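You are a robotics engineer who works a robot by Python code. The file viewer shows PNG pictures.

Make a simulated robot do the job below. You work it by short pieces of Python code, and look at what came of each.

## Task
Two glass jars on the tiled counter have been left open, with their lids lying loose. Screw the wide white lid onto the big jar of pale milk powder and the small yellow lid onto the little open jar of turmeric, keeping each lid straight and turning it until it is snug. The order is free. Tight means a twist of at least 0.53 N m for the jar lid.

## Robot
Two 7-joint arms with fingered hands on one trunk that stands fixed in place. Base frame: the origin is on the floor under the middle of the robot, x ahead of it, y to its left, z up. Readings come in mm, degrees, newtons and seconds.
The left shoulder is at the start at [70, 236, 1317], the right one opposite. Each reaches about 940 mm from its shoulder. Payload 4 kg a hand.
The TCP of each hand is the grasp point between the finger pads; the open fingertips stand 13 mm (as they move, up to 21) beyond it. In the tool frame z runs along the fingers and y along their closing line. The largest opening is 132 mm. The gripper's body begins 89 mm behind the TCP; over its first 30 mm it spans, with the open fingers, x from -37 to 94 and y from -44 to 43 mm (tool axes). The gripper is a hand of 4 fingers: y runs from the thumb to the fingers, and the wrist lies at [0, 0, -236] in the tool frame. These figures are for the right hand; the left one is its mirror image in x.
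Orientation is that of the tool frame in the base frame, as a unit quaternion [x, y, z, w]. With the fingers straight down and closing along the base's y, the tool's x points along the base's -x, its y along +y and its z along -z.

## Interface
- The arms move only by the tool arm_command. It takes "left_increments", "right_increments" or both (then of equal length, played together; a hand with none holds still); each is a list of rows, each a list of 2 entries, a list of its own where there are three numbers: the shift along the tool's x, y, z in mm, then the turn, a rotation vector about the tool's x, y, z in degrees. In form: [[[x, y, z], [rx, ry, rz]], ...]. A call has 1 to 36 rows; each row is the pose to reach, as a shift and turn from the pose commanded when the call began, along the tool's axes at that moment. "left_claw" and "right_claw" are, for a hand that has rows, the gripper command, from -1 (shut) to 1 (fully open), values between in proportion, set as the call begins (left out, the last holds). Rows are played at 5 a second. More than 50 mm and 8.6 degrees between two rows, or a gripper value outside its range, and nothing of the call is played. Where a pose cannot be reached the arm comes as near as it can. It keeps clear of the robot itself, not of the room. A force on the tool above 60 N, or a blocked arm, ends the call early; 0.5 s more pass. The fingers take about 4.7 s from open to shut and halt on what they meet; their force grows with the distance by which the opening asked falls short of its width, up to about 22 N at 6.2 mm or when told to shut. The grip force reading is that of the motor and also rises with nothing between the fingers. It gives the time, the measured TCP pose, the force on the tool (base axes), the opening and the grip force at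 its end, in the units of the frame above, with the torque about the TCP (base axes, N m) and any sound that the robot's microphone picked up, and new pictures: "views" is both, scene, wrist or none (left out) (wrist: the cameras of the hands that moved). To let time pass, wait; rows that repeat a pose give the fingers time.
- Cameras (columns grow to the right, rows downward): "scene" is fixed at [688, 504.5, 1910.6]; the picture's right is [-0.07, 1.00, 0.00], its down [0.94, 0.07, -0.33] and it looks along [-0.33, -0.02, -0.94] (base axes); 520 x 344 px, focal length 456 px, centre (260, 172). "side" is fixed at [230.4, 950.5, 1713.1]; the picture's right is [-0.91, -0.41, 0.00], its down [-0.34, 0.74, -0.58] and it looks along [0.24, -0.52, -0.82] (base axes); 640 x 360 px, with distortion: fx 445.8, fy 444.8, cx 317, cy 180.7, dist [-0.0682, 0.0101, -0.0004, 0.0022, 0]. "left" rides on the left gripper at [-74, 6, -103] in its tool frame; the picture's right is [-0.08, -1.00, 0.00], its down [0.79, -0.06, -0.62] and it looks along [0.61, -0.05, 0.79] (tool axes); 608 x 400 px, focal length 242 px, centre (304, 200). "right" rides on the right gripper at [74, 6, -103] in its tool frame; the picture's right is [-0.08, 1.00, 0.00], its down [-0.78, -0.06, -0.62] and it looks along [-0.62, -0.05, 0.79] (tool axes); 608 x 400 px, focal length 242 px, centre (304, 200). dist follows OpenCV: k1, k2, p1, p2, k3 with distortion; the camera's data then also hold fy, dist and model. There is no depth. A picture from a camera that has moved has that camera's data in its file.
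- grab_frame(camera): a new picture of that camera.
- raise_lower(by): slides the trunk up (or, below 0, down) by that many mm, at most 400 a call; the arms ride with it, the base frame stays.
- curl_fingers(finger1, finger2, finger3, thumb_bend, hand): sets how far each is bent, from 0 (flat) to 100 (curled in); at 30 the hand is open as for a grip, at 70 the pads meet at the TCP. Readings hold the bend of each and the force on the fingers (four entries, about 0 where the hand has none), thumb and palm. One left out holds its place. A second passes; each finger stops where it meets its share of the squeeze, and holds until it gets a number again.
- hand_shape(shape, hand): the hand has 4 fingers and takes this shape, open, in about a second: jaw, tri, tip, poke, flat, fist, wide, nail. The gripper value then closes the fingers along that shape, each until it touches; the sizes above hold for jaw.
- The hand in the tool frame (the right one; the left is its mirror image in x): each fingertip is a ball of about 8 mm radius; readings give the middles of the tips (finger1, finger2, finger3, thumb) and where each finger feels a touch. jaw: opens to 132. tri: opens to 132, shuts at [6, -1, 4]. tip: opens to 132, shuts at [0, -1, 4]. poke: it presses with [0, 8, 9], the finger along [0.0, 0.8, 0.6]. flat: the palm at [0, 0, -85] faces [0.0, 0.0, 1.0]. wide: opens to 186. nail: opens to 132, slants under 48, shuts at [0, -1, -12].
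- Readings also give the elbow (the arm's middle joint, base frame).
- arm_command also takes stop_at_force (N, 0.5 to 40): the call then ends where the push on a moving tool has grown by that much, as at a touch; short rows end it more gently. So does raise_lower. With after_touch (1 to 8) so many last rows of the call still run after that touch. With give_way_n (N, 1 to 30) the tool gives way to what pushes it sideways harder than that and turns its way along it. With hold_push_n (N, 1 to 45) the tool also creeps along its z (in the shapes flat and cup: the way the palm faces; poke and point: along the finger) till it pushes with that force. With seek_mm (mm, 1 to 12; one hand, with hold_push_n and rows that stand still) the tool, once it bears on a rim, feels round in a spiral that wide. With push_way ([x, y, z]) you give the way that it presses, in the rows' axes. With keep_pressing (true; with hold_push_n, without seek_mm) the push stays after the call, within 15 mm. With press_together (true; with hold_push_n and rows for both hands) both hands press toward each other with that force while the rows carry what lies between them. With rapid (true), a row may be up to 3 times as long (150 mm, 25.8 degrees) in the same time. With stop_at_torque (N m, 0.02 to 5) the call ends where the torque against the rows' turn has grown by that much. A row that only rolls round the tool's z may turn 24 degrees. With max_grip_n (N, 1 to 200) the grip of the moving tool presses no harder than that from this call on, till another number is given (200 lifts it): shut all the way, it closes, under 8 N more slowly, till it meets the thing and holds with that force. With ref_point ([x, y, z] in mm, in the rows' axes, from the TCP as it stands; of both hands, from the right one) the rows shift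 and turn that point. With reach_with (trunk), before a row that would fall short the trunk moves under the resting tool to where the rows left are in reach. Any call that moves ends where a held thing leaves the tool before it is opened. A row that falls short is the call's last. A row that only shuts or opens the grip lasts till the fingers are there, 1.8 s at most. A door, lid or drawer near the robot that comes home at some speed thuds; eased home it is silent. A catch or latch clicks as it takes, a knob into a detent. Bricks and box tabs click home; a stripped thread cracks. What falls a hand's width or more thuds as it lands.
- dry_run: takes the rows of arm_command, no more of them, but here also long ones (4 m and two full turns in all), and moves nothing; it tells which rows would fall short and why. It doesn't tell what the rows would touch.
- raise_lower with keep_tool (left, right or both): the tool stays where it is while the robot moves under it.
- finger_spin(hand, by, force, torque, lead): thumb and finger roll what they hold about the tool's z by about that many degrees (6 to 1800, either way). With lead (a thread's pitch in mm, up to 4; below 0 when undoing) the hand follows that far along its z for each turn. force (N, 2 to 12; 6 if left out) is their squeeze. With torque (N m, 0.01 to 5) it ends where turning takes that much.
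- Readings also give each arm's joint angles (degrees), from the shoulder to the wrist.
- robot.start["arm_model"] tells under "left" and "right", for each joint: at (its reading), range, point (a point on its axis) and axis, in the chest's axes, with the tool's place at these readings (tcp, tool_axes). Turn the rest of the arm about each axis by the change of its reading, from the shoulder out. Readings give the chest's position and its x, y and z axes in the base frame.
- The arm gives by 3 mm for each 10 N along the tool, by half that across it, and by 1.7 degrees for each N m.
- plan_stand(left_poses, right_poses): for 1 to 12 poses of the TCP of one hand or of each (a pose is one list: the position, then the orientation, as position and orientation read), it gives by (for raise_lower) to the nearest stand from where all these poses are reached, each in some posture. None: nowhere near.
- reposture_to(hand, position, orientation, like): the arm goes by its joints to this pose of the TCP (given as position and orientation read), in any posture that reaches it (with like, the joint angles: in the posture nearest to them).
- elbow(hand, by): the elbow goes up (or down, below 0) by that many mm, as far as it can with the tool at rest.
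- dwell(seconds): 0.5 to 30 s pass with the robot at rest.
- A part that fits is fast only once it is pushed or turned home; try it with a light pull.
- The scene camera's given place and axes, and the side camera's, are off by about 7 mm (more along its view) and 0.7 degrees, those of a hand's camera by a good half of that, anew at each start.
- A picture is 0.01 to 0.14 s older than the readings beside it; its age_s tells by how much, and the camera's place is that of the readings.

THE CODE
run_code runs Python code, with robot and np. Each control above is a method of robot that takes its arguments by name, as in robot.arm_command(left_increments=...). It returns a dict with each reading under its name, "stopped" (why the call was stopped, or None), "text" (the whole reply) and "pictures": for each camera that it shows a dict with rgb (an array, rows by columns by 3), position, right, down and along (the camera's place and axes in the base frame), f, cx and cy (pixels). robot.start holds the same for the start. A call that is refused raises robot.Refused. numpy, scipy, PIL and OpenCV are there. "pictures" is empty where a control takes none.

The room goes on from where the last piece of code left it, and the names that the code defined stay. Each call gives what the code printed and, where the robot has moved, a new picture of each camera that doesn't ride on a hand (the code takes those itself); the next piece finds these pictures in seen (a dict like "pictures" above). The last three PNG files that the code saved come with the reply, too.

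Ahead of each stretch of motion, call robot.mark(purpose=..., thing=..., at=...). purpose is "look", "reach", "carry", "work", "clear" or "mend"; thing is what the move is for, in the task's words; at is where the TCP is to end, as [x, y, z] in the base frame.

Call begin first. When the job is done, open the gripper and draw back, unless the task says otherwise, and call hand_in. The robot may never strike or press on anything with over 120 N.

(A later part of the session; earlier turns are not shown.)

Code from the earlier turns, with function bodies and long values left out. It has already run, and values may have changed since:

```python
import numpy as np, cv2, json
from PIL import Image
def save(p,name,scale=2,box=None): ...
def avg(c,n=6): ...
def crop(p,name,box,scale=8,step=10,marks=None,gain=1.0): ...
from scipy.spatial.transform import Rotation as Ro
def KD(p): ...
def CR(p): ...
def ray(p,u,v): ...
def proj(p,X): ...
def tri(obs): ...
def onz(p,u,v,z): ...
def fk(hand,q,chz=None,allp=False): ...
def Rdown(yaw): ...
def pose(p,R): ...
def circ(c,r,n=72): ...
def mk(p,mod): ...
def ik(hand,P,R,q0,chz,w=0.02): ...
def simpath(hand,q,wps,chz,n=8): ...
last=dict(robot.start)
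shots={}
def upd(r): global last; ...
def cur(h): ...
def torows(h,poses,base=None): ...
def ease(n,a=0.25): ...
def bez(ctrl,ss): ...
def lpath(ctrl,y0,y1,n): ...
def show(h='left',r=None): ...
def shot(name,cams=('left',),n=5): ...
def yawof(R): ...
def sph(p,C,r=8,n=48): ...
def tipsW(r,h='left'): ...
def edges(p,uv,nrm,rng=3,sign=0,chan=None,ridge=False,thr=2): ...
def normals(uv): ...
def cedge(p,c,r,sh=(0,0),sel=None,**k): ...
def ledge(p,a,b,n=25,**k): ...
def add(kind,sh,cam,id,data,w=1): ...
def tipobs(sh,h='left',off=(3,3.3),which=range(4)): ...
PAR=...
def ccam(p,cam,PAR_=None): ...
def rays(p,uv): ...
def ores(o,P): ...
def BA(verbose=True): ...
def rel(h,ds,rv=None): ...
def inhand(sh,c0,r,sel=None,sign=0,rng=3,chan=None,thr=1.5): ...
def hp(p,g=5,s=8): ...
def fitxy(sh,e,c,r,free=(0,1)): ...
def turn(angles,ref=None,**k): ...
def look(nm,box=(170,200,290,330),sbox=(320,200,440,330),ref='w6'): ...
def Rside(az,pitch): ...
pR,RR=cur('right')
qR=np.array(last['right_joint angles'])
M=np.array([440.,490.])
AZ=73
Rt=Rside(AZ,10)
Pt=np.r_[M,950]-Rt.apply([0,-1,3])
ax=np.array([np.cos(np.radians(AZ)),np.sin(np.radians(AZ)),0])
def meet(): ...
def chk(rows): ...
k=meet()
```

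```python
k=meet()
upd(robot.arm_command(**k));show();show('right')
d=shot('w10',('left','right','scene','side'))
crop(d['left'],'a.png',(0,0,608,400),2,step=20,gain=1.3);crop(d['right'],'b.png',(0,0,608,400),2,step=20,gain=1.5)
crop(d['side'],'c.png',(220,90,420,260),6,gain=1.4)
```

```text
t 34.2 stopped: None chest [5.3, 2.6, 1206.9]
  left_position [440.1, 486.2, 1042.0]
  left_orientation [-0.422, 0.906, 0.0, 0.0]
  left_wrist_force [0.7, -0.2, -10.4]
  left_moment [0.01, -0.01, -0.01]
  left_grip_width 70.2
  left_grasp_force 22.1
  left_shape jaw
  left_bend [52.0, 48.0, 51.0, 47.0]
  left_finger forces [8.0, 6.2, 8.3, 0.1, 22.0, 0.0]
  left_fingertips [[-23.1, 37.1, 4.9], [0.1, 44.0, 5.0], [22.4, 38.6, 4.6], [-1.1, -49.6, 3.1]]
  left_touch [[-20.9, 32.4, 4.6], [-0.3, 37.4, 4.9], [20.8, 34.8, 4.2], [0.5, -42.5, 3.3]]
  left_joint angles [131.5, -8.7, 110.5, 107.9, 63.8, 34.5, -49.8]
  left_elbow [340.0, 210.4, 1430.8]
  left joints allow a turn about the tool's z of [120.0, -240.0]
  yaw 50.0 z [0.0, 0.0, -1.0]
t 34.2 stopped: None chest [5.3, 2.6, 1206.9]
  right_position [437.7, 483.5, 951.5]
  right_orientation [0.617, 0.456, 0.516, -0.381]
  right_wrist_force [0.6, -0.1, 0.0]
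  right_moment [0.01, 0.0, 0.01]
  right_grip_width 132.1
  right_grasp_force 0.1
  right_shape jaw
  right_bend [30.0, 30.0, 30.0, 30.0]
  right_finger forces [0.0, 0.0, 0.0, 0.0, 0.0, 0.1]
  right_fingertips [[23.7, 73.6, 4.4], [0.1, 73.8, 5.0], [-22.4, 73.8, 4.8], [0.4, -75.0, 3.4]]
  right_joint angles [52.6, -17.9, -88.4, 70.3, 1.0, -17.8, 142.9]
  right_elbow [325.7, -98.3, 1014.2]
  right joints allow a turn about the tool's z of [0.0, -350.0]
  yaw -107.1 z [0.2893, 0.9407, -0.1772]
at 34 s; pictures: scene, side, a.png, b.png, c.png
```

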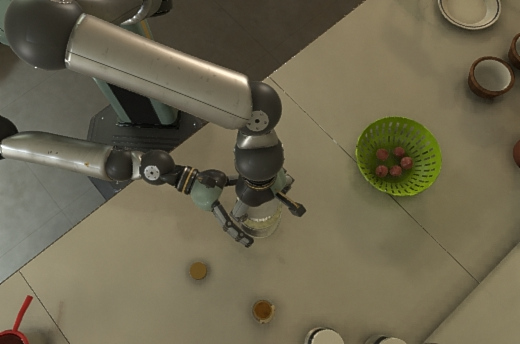

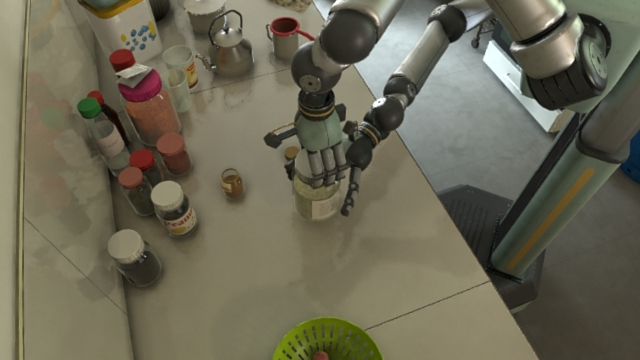

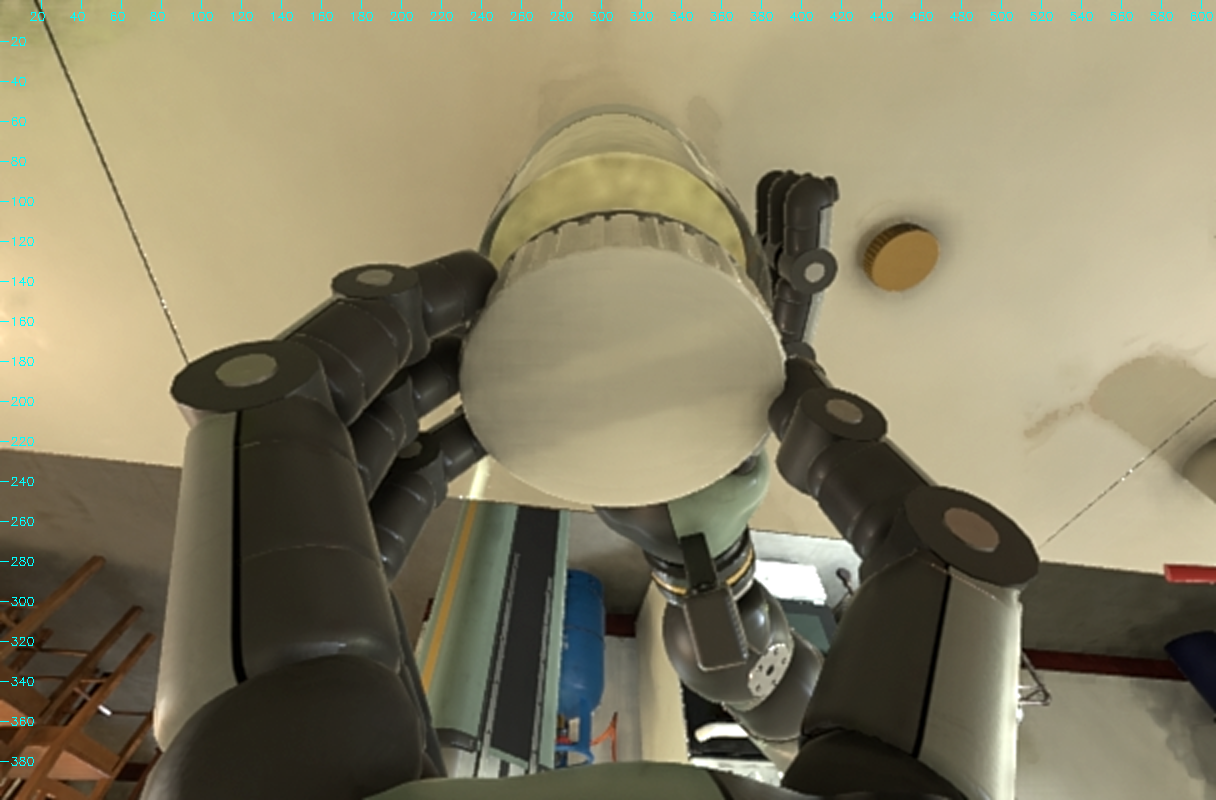

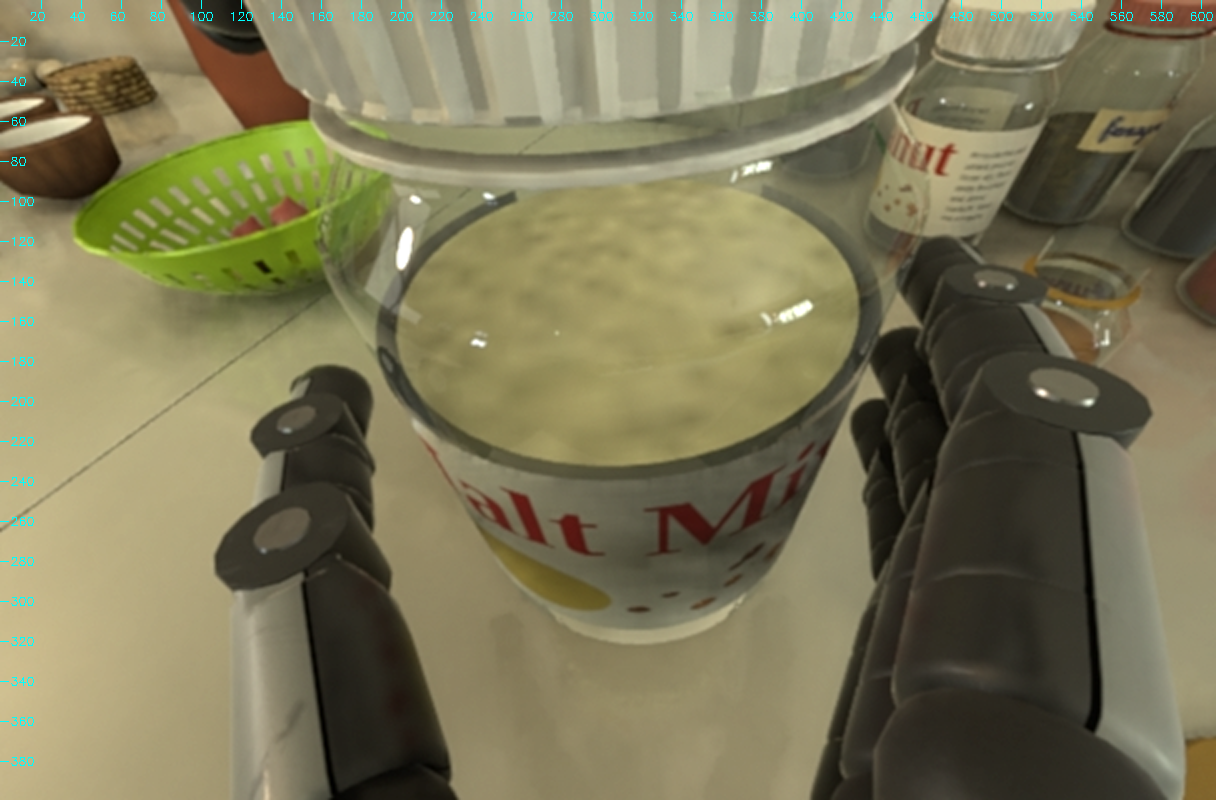

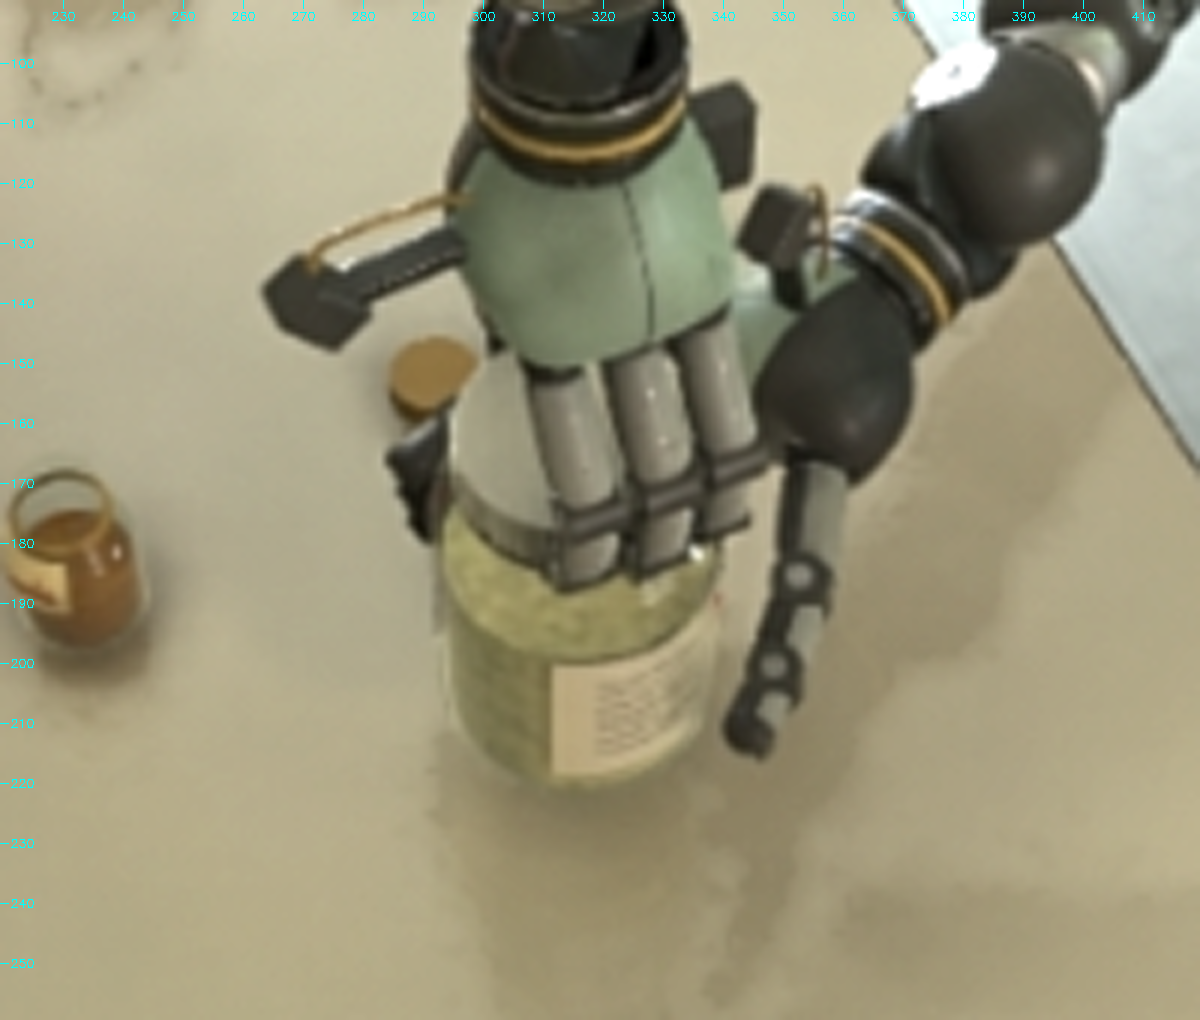

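```python
robot.mark(purpose='reach',thing='big jar of milk powder',at=[440,482,951])
upd(robot.arm_command(right_increments=[[[0,3,-1],[0,0,0]]]*2,right_claw=-1));show('right');show()
```

```text
t 35.1 stopped: None chest [5.3, 2.6, 1206.9]
  right_position [438.4, 481.5, 952.5]
  right_orientation [0.617, 0.456, 0.516, -0.381]
  right_wrist_force [0.1, 0.0, -0.5]
  right_moment [-0.01, 0.0, -0.01]
  right_grip_width 118.7
  right_grasp_force 0.0
  right_shape jaw
  right_bend [35.0, 35.0, 35.0, 33.0]
  right_finger forces [0.0, 0.0, 0.0, 0.1, 0.1, 0.0]
  right_fingertips [[22.3, 64.7, 5.5], [1.1, 64.5, 5.9], [-22.5, 65.3, 6.3], [0.2, -68.0, 4.2]]
  right_joint angles [52.7, -17.5, -88.1, 70.7, 0.7, -17.6, 142.9]
  right_elbow [324.8, -99.4, 1012.1]
  right joints allow a turn about the tool's z of [0.0, -350.0]
  yaw -107.1 z [0.2893, 0.9407, -0.1772]
t 35.1 stopped: None chest [5.3, 2.6, 1206.9]
  left_position [440.1, 486.3, 1042.0]
  left_orientation [-0.422, 0.906, 0.0, 0.0]
  left_wrist_force [0.2, 0.8, -10.5]
  left_moment [0.03, 0.01, -0.02]
  left_grip_width 70.2
  left_grasp_force 21.9
  left_shape jaw
  left_bend [52.0, 48.0, 51.0, 47.0]
  left_finger forces [8.0, 6.1, 8.3, 0.0, 22.0, 0.0]
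  left_fingertips [[-23.1, 37.1, 4.9], [0.1, 44.0, 5.0], [22.4, 38.6, 4.6], [-1.1, -49.6, 3.1]]
  left_touch [[-21.2, 31.8, 4.6], [1.0, 37.9, 5.6], [21.1, 33.5, 4.0], [0.3, -41.6, 3.1]]
  left_joint angles [131.5, -8.7, 110.5, 107.9, 63.8, 34.5, -49.8]
  left_elbow [340.0, 210.4, 1430.8]
  yaw 50.0 z [0.0, 0.0, -1.0]
at 35 s; pictures: scene, side
```

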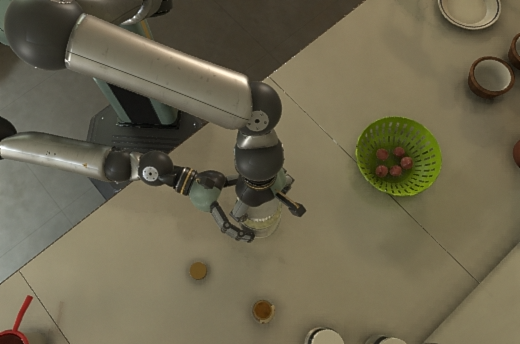

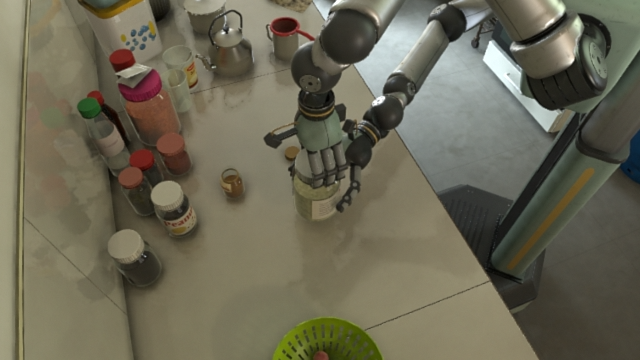

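```python
upd(robot.dwell(seconds=0.5));show('right');show()
shot('w11',('left','right','scene','side'))
def look2(nm,ref):
    d=shot(nm,('left','right','scene','side'))
    Image.fromarray(np.hstack([crop(shots[k]['right'],None,(130,0,480,340),2.4,step=20,gain=1.5) for k in(ref,nm)])).save('a.png')
    Image.fromarray(np.hstack([crop(shots[k]['left'],None,(170,30,450,300),3,step=20,gain=1.3) for k in(ref,nm)])).save('b.png')
if last['right_grasp_force']>18 and last['right_grip_width']>80:
    robot.mark(purpose='work',thing='wide white lid',at=[440,486,1042])
    turn(np.arange(2.5,51,2.5),ref=[.9,-1.5,0],stop_at_torque=0.7);show();show('right')
look2('w12','w11')
```

```text
t 36.6 stopped: None chest [5.3, 2.6, 1206.9]
  right_position [438.8, 481.3, 952.5]
  right_orientation [0.617, 0.456, 0.516, -0.381]
  right_wrist_force [2.0, 0.7, 0.0]
  right_mean force [1.44, -0.43, -0.17]
  right_moment [-0.03, 0.03, 0.05]
  right_grip_width 87.7
  right_grasp_force 22.6
  right_shape jaw
  right_bend [44.0, 44.0, 44.0, 44.0]
  right_finger forces [5.8, 6.9, 6.1, 0.1, 17.0, 0.0]
  right_fingertips [[23.5, 49.7, 5.9], [-0.4, 50.8, 6.4], [-23.3, 51.5, 5.0], [0.3, -56.6, 4.3]]
  right_touch [[23.4, 44.6, 4.9], [-0.7, 45.3, 5.9], [-22.6, 44.9, 4.7], [-0.7, -49.9, 5.3]]
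  right_joint angles [52.7, -17.4, -88.1, 70.6, 0.7, -17.6, 142.9]
  right_elbow [324.8, -99.4, 1012.1]
  yaw -107.1 z [0.2893, 0.9407, -0.1772]
t 36.6 stopped: None chest [5.3, 2.6, 1206.9]
  left_position [439.8, 486.5, 1042.1]
  left_orientation [-0.422, 0.906, 0.001, -0.001]
  left_wrist_force [-1.3, 0.6, -10.9]
  left_mean force [-1.15, 0.58, -10.39]
  left_moment [0.05, 0.14, -0.05]
  left_grip_width 70.3
  left_grasp_force 21.8
  left_shape jaw
  left_bend [52.0, 48.0, 51.0, 47.0]
  left_finger forces [8.2, 6.6, 9.1, 0.0, 21.9, 0.1]
  left_fingertips [[-23.8, 36.9, 6.3], [0.1, 44.0, 5.0], [22.4, 38.6, 4.6], [-1.1, -49.6, 3.1]]
  left_touch [[-20.9, 32.0, 5.8], [-0.4, 39.8, 5.6], [21.2, 33.8, 4.6], [0.2, -41.5, 2.9]]
  left_joint angles [131.4, -8.7, 110.5, 107.8, 63.8, 34.6, -49.8]
  left_elbow [340.0, 210.4, 1430.8]
  yaw 50.0 z [-0.0027, 0.001, -1.0]
t 39.6 stopped: stopped in row 7 (left hand): the torque grew by the amount asked; the commanded pose is now the measured one chest [5.2, 2.6, 1206.9]
  left_position [438.2, 487.1, 1040.5]
  left_orientation [-0.324, 0.946, 0.001, -0.001]
  left_wrist_force [-0.2, -0.2, -8.9]
  left_moment [-0.02, 0.05, 0.29]
  left_grip_width 70.2
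  left_grasp_force 22.2
  left_shape jaw
  left_bend [52.0, 48.0, 51.0, 47.0]
  left_finger forces [7.7, 6.7, 9.2, 0.0, 22.6, 0.0]
  left_fingertips [[-22.6, 37.7, 6.7], [0.1, 44.0, 5.0], [23.0, 38.3, 6.4], [-0.5, -48.9, 3.0]]
  left_touch [[-20.9, 33.2, 6.2], [0.1, 39.4, 5.1], [21.2, 33.8, 6.4], [-0.6, -41.4, 3.8]]
  left_joint angles [129.8, -9.2, 108.8, 107.5, 66.0, 33.9, -61.3]
  left_elbow [342.2, 207.9, 1423.3]
  left joints allow a turn about the tool's z of [110.0, -250.0]
  stopped in row 7 (left hand) the torque grew by the amount asked; the commanded pose is now the measured one
  yaw 37.8 z [-0.0025, 0.0012, -1.0]
t 39.6 stopped: stopped in row 7 (left hand): the torque grew by the amount asked; the commanded pose is now the measured one chest [5.2, 2.6, 1206.9]
  right_position [438.5, 481.5, 952.2]
  right_orientation [0.624, 0.448, 0.521, -0.374]
  right_wrist_force [1.1, -0.1, -0.2]
  right_moment [0.0, -0.01, -0.29]
  right_grip_width 82.9
  right_grasp_force 21.7
  right_shape jaw
  right_bend [45.0, 45.0, 45.0, 44.0]
  right_finger forces [7.8, 7.7, 7.7, 0.0, 22.4, 0.0]
  right_fingertips [[23.0, 49.3, 5.5], [0.4, 50.0, 4.4], [-23.3, 49.9, 5.0], [0.3, -56.6, 4.3]]
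  right_touch [[22.7, 44.3, 5.2], [-0.1, 43.8, 4.1], [-22.0, 43.8, 4.1], [0.1, -49.4, 4.4]]
  right_joint angles [52.0, -17.8, -88.4, 71.0, 2.1, -19.6, 142.4]
  right_elbow [323.4, -101.0, 1008.8]
  stopped in row 7 (left hand) the torque grew by the amount asked; the commanded pose is now the measured one
  yaw -108.7 z [0.3147, 0.9323, -0.1785]
at 40 s; pictures: scene, side, a.png, b.png
```

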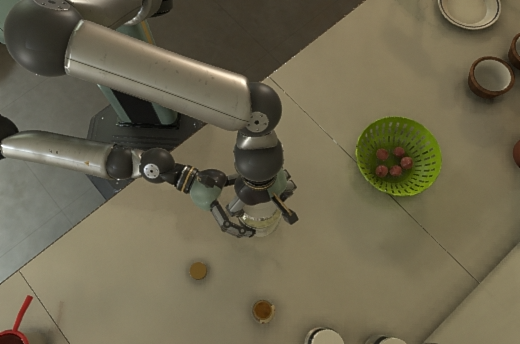

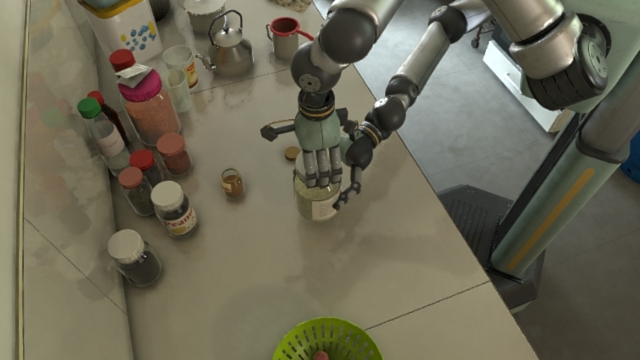

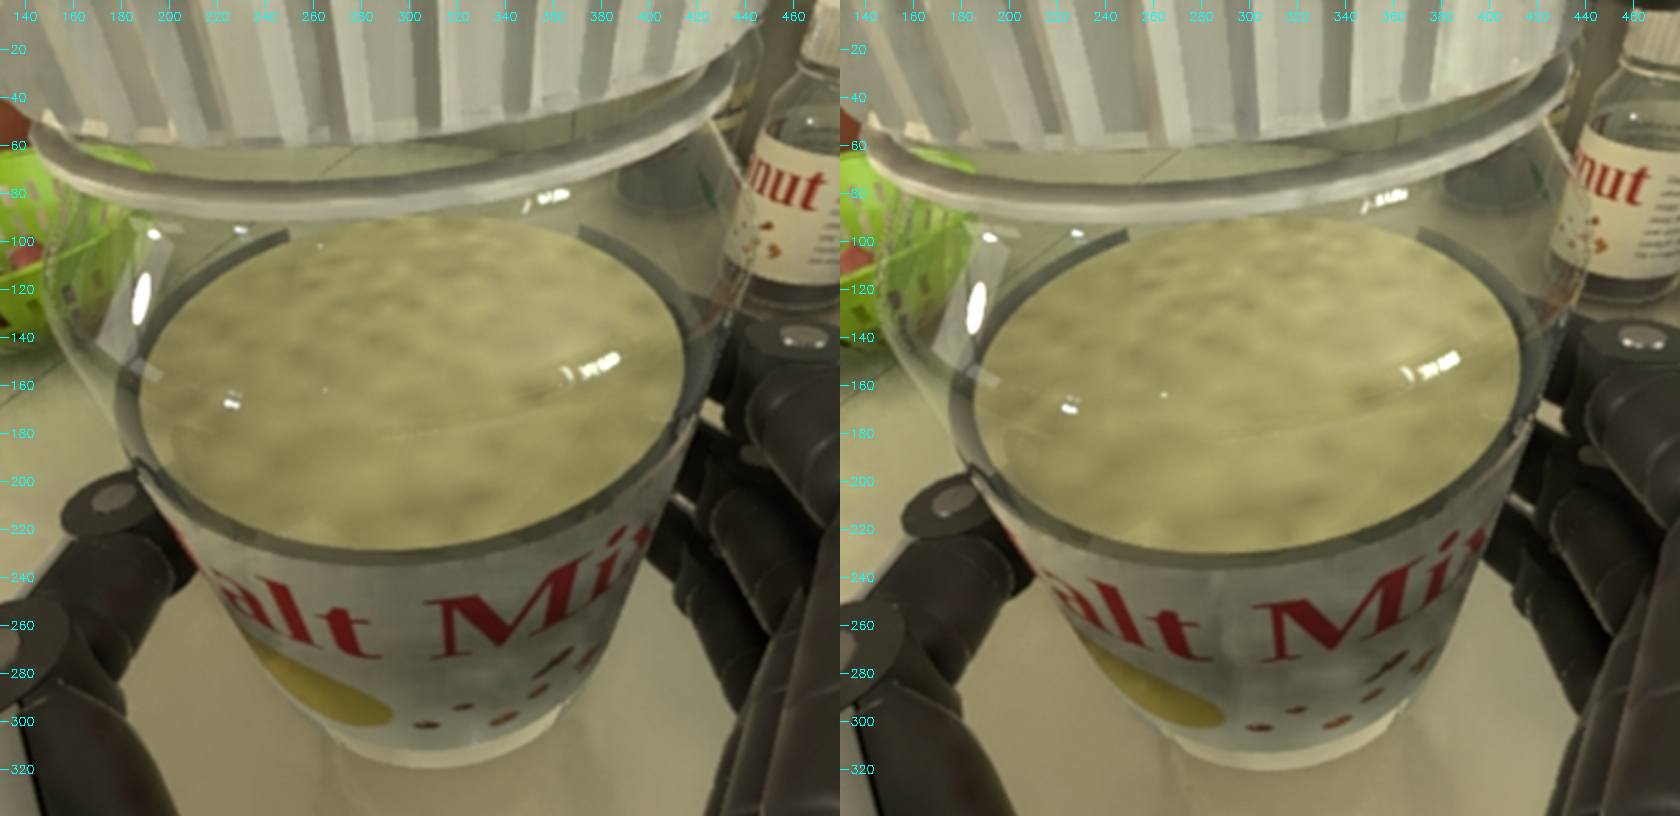

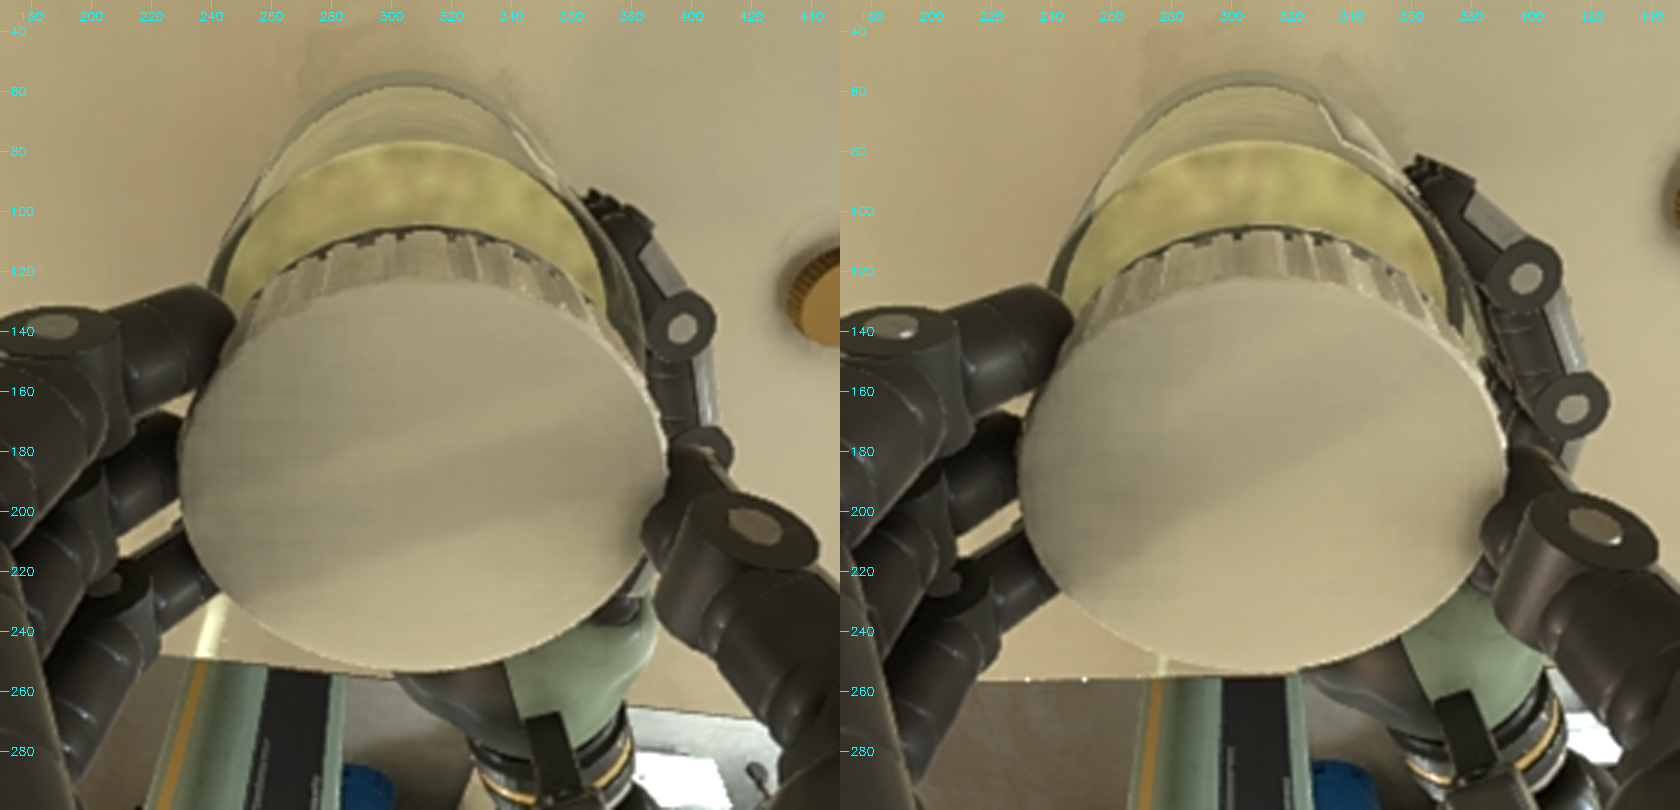

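```python
turn([1.5,3,4.2],ref=[.9,-1.5,0],stop_at_torque=0.65);show();show('right')
look2('w13','w12')
```

```text
t 40.5 stopped: None chest [5.3, 2.7, 1206.9]
  left_position [438.2, 489.1, 1041.2]
  left_orientation [-0.293, 0.956, -0.001, 0.0]
  left_wrist_force [-0.6, -1.1, -9.9]
  left_moment [-0.01, 0.07, 0.77]
  left_grip_width 70.1
  left_grasp_force 21.6
  left_shape jaw
  left_bend [52.0, 48.0, 51.0, 47.0]
  left_finger forces [7.3, 6.4, 9.5, 0.0, 23.4, 0.0]
  left_fingertips [[-22.6, 37.7, 6.7], [0.1, 44.0, 5.0], [22.8, 38.0, 5.4], [-0.5, -48.9, 3.0]]
  left_touch [[-21.0, 32.6, 5.7], [-0.5, 38.9, 4.8], [21.4, 34.6, 6.4], [-0.5, -42.3, 3.5]]
  left_joint angles [129.5, -8.9, 108.3, 107.4, 66.8, 33.3, -65.2]
  left_elbow [346.1, 211.2, 1418.6]
  left joints allow a turn about the tool's z of [110.0, -260.0]
  yaw 34.1 z [0.0006, -0.0019, -1.0]
t 40.5 stopped: None chest [5.3, 2.7, 1206.9]
  right_position [441.0, 481.5, 949.7]
  right_orientation [0.627, 0.445, 0.523, -0.369]
  right_wrist_force [-0.7, 0.7, 0.2]
  right_moment [-0.07, -0.1, -0.77]
  right_grip_width 82.5
  right_grasp_force 21.8
  right_shape jaw
  right_bend [45.0, 45.0, 45.0, 43.0]
  right_finger forces [7.4, 7.4, 7.4, 0.0, 22.8, 0.0]
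  right_fingertips [[23.0, 49.3, 5.5], [-0.5, 48.5, 4.8], [-22.9, 49.1, 4.8], [0.3, -56.6, 4.3]]
  right_touch [[22.9, 44.4, 4.3], [0.2, 44.3, 3.3], [-23.1, 44.1, 3.5], [0.6, -50.1, 3.6]]
  right_joint angles [51.8, -17.9, -88.6, 71.1, 2.8, -20.6, 142.0]
  right_elbow [324.1, -100.0, 1010.3]
  yaw -109.4 z [0.3272, 0.9274, -0.1813]
at 40 s; pictures: scene, side, a.png, b.png
```

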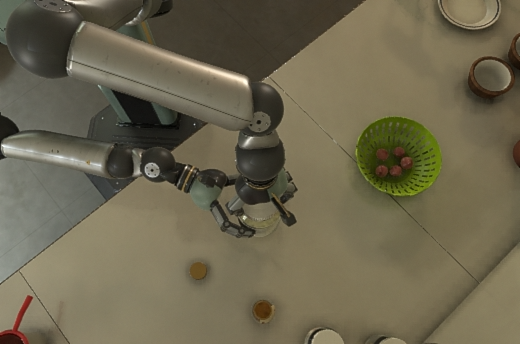

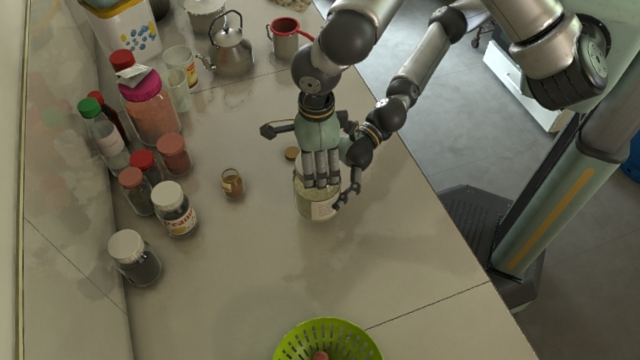

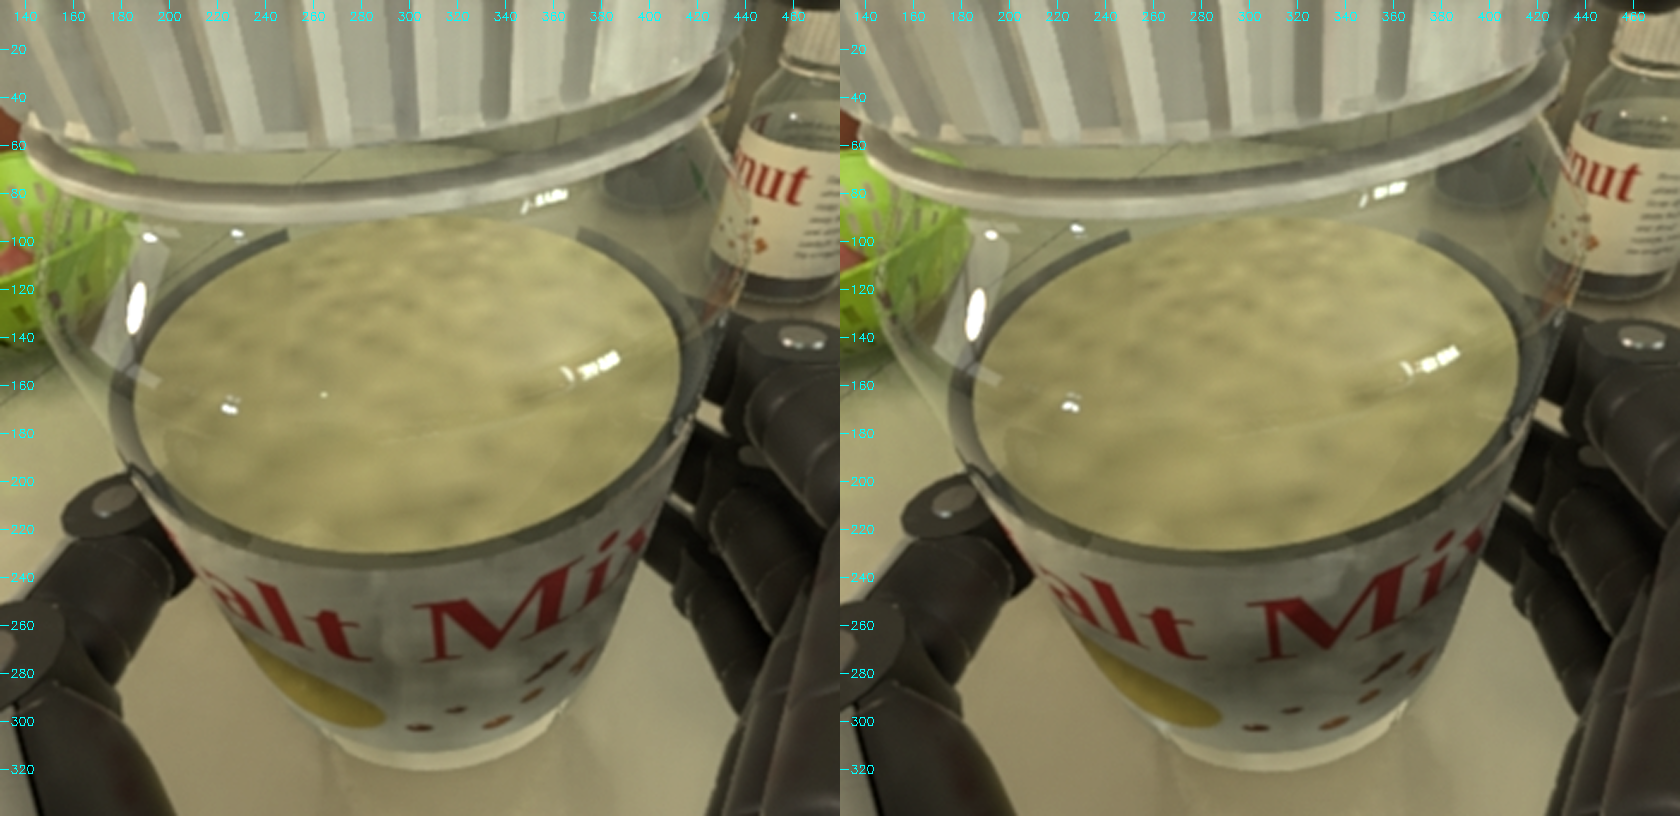

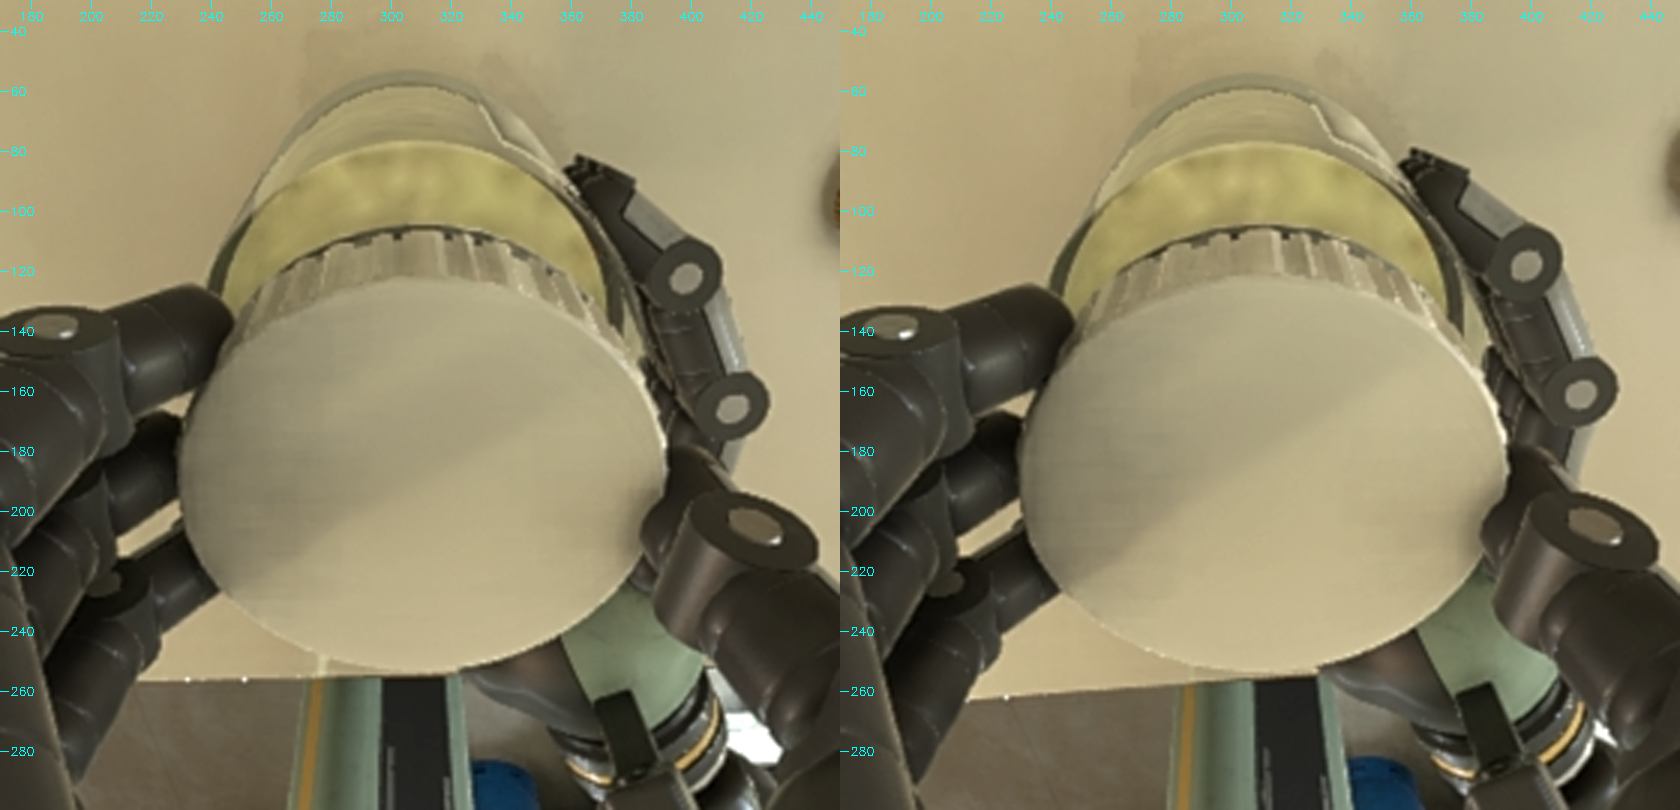

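```python
robot.mark(purpose='clear',thing='big jar of milk powder',at=[440,482,951])
upd(robot.arm_command(right_increments=[[[0,0,0],[0,0,0]]],right_claw=0.8));show('right')
if last['right_grip_width']>108:
    robot.mark(purpose='carry',thing='big jar of milk powder',at=[515,731,998])
    p0=cur('left')[0]
    ps=lpath([p0+ax*130,[515,727,1040],[515,727,1009]],yawof(cur('left')[1]),4,13)
    upd(robot.arm_command(left_increments=torows('left',ps)));show()
    upd(robot.arm_command(left_increments=rel('left',[[0,0,-2*(i+1)] for i in range(9)]),stop_at_force=9));show()
look('w14',ref='start')
```

```text
t 42.2 stopped: None chest [5.4, 2.6, 1206.9]
  right_position [440.6, 481.3, 950.1]
  right_orientation [0.621, 0.45, 0.52, -0.376]
  right_wrist_force [0.7, 0.5, -0.5]
  right_mean force [0.03, 0.14, -0.34]
  right_moment [0.05, 0.0, 0.01]
  right_grip_width 117.3
  right_grasp_force 0.2
  right_shape jaw
  right_bend [34.0, 34.0, 34.0, 35.0]
  right_finger forces [0.1, 0.0, 0.0, 0.0, 0.1, 0.1]
  right_fingertips [[22.3, 66.9, 5.2], [-0.6, 68.0, 4.6], [-23.1, 67.0, 5.9], [-0.3, -69.4, 3.3]]
  right_joint angles [52.2, -17.7, -88.3, 71.0, 1.6, -19.1, 142.5]
  right_elbow [326.6, -97.6, 1013.8]
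  right joints allow a turn about the tool's z of [0.0, -350.0]
  yaw -108.2 z [0.3075, 0.9351, -0.1764]
t 46.0 stopped: None chest [6.0, 5.5, 1206.6]
  left_position [515.9, 725.7, 1010.4]
  left_orientation [-0.036, 0.999, 0.001, 0.002]
  left_wrist_force [0.2, 0.1, -9.8]
  left_moment [0.0, -0.06, 0.01]
  left_grip_width 70.1
  left_grasp_force 21.9
  left_shape jaw
  left_bend [52.0, 48.0, 51.0, 47.0]
  left_finger forces [8.1, 6.4, 8.3, 0.0, 22.4, 0.1]
  left_fingertips [[-23.5, 37.1, 5.6], [0.1, 44.0, 5.0], [23.1, 39.3, 5.9], [-0.5, -48.9, 3.0]]
  left_touch [[-20.5, 32.0, 6.0], [0.0, 38.6, 4.3], [21.1, 33.7, 6.3], [0.1, -42.4, 3.6]]
  left_joint angles [119.0, 43.7, 136.0, 32.5, 64.4, 65.8, -79.4]
  left_elbow [287.8, 491.4, 1300.9]
  left joints allow a turn about the tool's z of [100.0, -290.0]
  yaw 4.1 z [0.0039, 0.0021, -1.0]
t 48.7 stopped: stopped in row 9 (left hand): the force on the tool changed by as much as was asked; the commanded pose now lies on the row's line, as far along as the tool got chest [5.8, 5.2, 1206.5]
  left_position [514.6, 726.0, 999.5]
  left_orientation [-0.036, 0.999, 0.0, 0.002]
  left_wrist_force [0.6, 0.0, -8.2]
  left_moment [0.04, 0.0, -0.02]
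  left_grip_width 70.1
  left_grasp_force 22.0
  left_shape jaw
  left_bend [52.0, 48.0, 51.0, 47.0]
  left_finger forces [8.2, 6.4, 8.6, 0.0, 22.5, 0.1]
  left_fingertips [[-23.5, 37.1, 5.6], [0.1, 44.0, 5.0], [23.1, 39.3, 5.9], [-0.5, -48.9, 3.0]]
  left_touch [[-21.2, 31.8, 5.6], [-0.9, 38.7, 5.1], [21.5, 34.0, 6.2], [-0.3, -42.4, 3.6]]
  left_joint angles [117.7, 43.7, 135.5, 32.7, 64.6, 64.1, -79.5]
  left_elbow [288.9, 490.1, 1296.8]
  left joints allow a turn about the tool's z of [100.0, -290.0]
  stopped in row 9 (left hand) the force on the tool changed by as much as was asked; the commanded pose now lies on the row's line, as far along as the tool got
  yaw 4.1 z [0.004, 0.0001, -1.0]
at 49 s; pictures: scene, side, a.png, b.png
```

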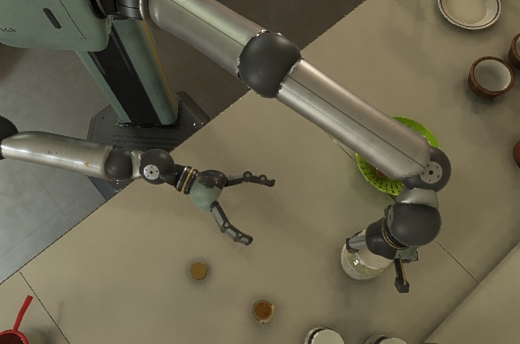

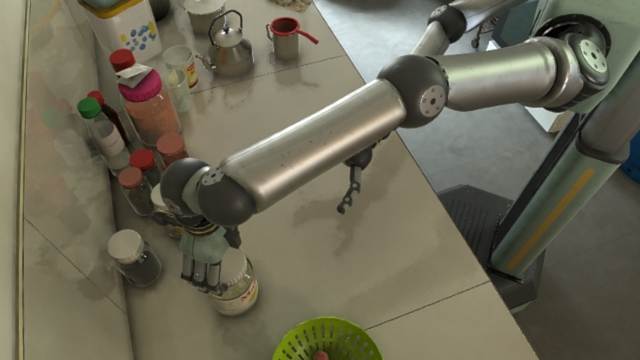

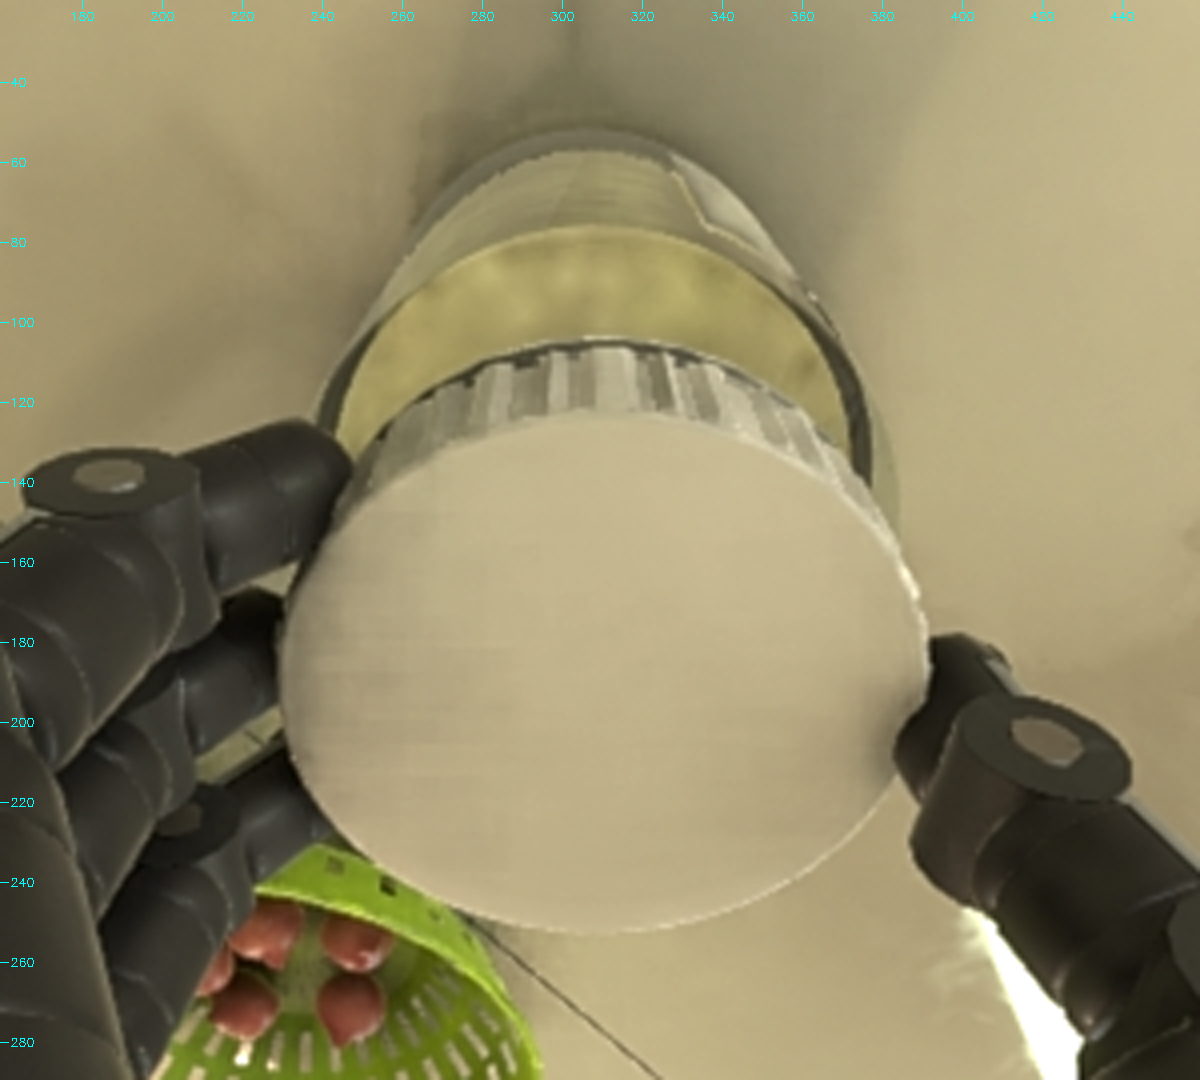

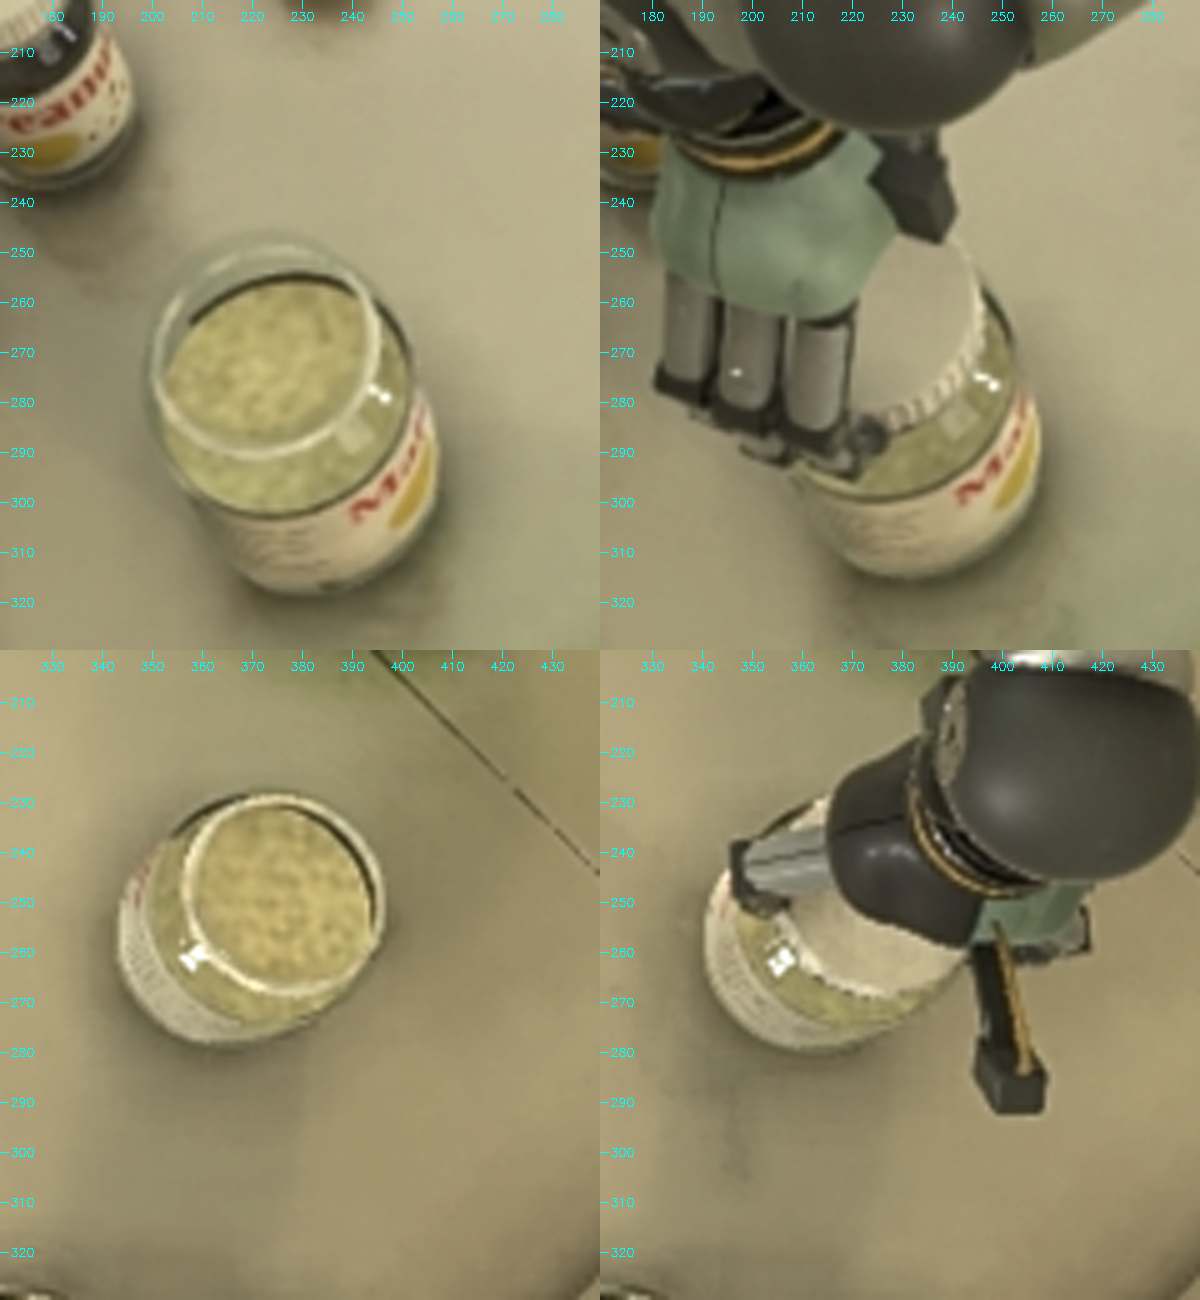

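```python
robot.mark(purpose='clear',thing='big jar of milk powder',at=[516,723,1032])
upd(robot.arm_command(left_increments=rel('left',[[0,0,0]]),left_claw=0.55));show()
assert last['left_grip_width']>95
upd(robot.arm_command(left_increments=torows('left',lpath([[515,725,1030]],4,28,4))))
robot.mark(purpose='reach',thing='small yellow lid',at=[566,352,864])
n=23;P=bez([cur('left')[0],[600,600,1075],[600,352,1075],[566,352,1000],[566,352,935]],ease(n))
ps=[(p,Rdown(28+(215-28)*(i+1)/n)) for i,p in enumerate(P)]
rows=torows('left',ps);print(chk(rows));t=robot.dry_run(left_increments=rows)['text'];print(t)
if t.startswith('every'):
    upd(robot.arm_command(left_increments=rows,left_claw=-0.12));show()
d=shot('y1',('left','right','scene','side'));p=ccam(d['left'],'left');Y=PAR['yellow'];G=PAR['ring']
crop(p,'a.png',(0,0,608,400),2.5,step=20,gain=1.2,marks=mk(p,[(Y[:3],Y[3]),([Y[0],Y[1],850],Y[3]),(G[:3],19)]))
crop(d['right'],'b.png',(0,0,608,400),2.5,step=20,gain=1.4)
```

```text
t 51.0 stopped: None chest [2.4, 2.5, 1206.6]
  left_position [514.8, 726.5, 998.4]
  left_orientation [-0.035, 0.999, 0.004, 0.001]
  left_wrist_force [0.3, 0.1, 0.2]
  left_mean force [0.55, 0.35, -1.07]
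  left_moment [0.0, -0.02, 0.0]
  left_grip_width 103.2
  left_grasp_force 0.1
  left_shape jaw
  left_bend [39.0, 39.0, 39.0, 39.0]
  left_finger forces [0.1, 0.0, 0.0, 0.0, 0.1, 0.0]
  left_fingertips [[-23.1, 58.5, 6.1], [-1.3, 59.4, 5.8], [22.6, 59.1, 3.7], [-0.5, -61.6, 4.2]]
  left_joint angles [117.3, 43.6, 135.3, 32.5, 64.4, 63.8, -79.6]
  left_elbow [291.2, 490.1, 1294.7]
  left joints allow a turn about the tool's z of [100.0, -290.0]
  yaw 4.0 z [0.0017, 0.0081, -1.0]
[25.3  8.1]
left hand would fall short: row 23 (row 23: the arm would meet the robot's body; short by 1.0 mm and 43.0 degrees; another posture of the arm reaches the last pose; with reach_with the robot looks for a place from which the rows are in reach)
left fingertips at the last pose, as now bent (base frame): [[580.0, 290.0, 926.0], [599.0, 303.0, 926.0], [618.0, 316.0, 927.0], [531.0, 402.0, 928.0]]
at 52 s; pictures: scene, side, a.png, b.png
```

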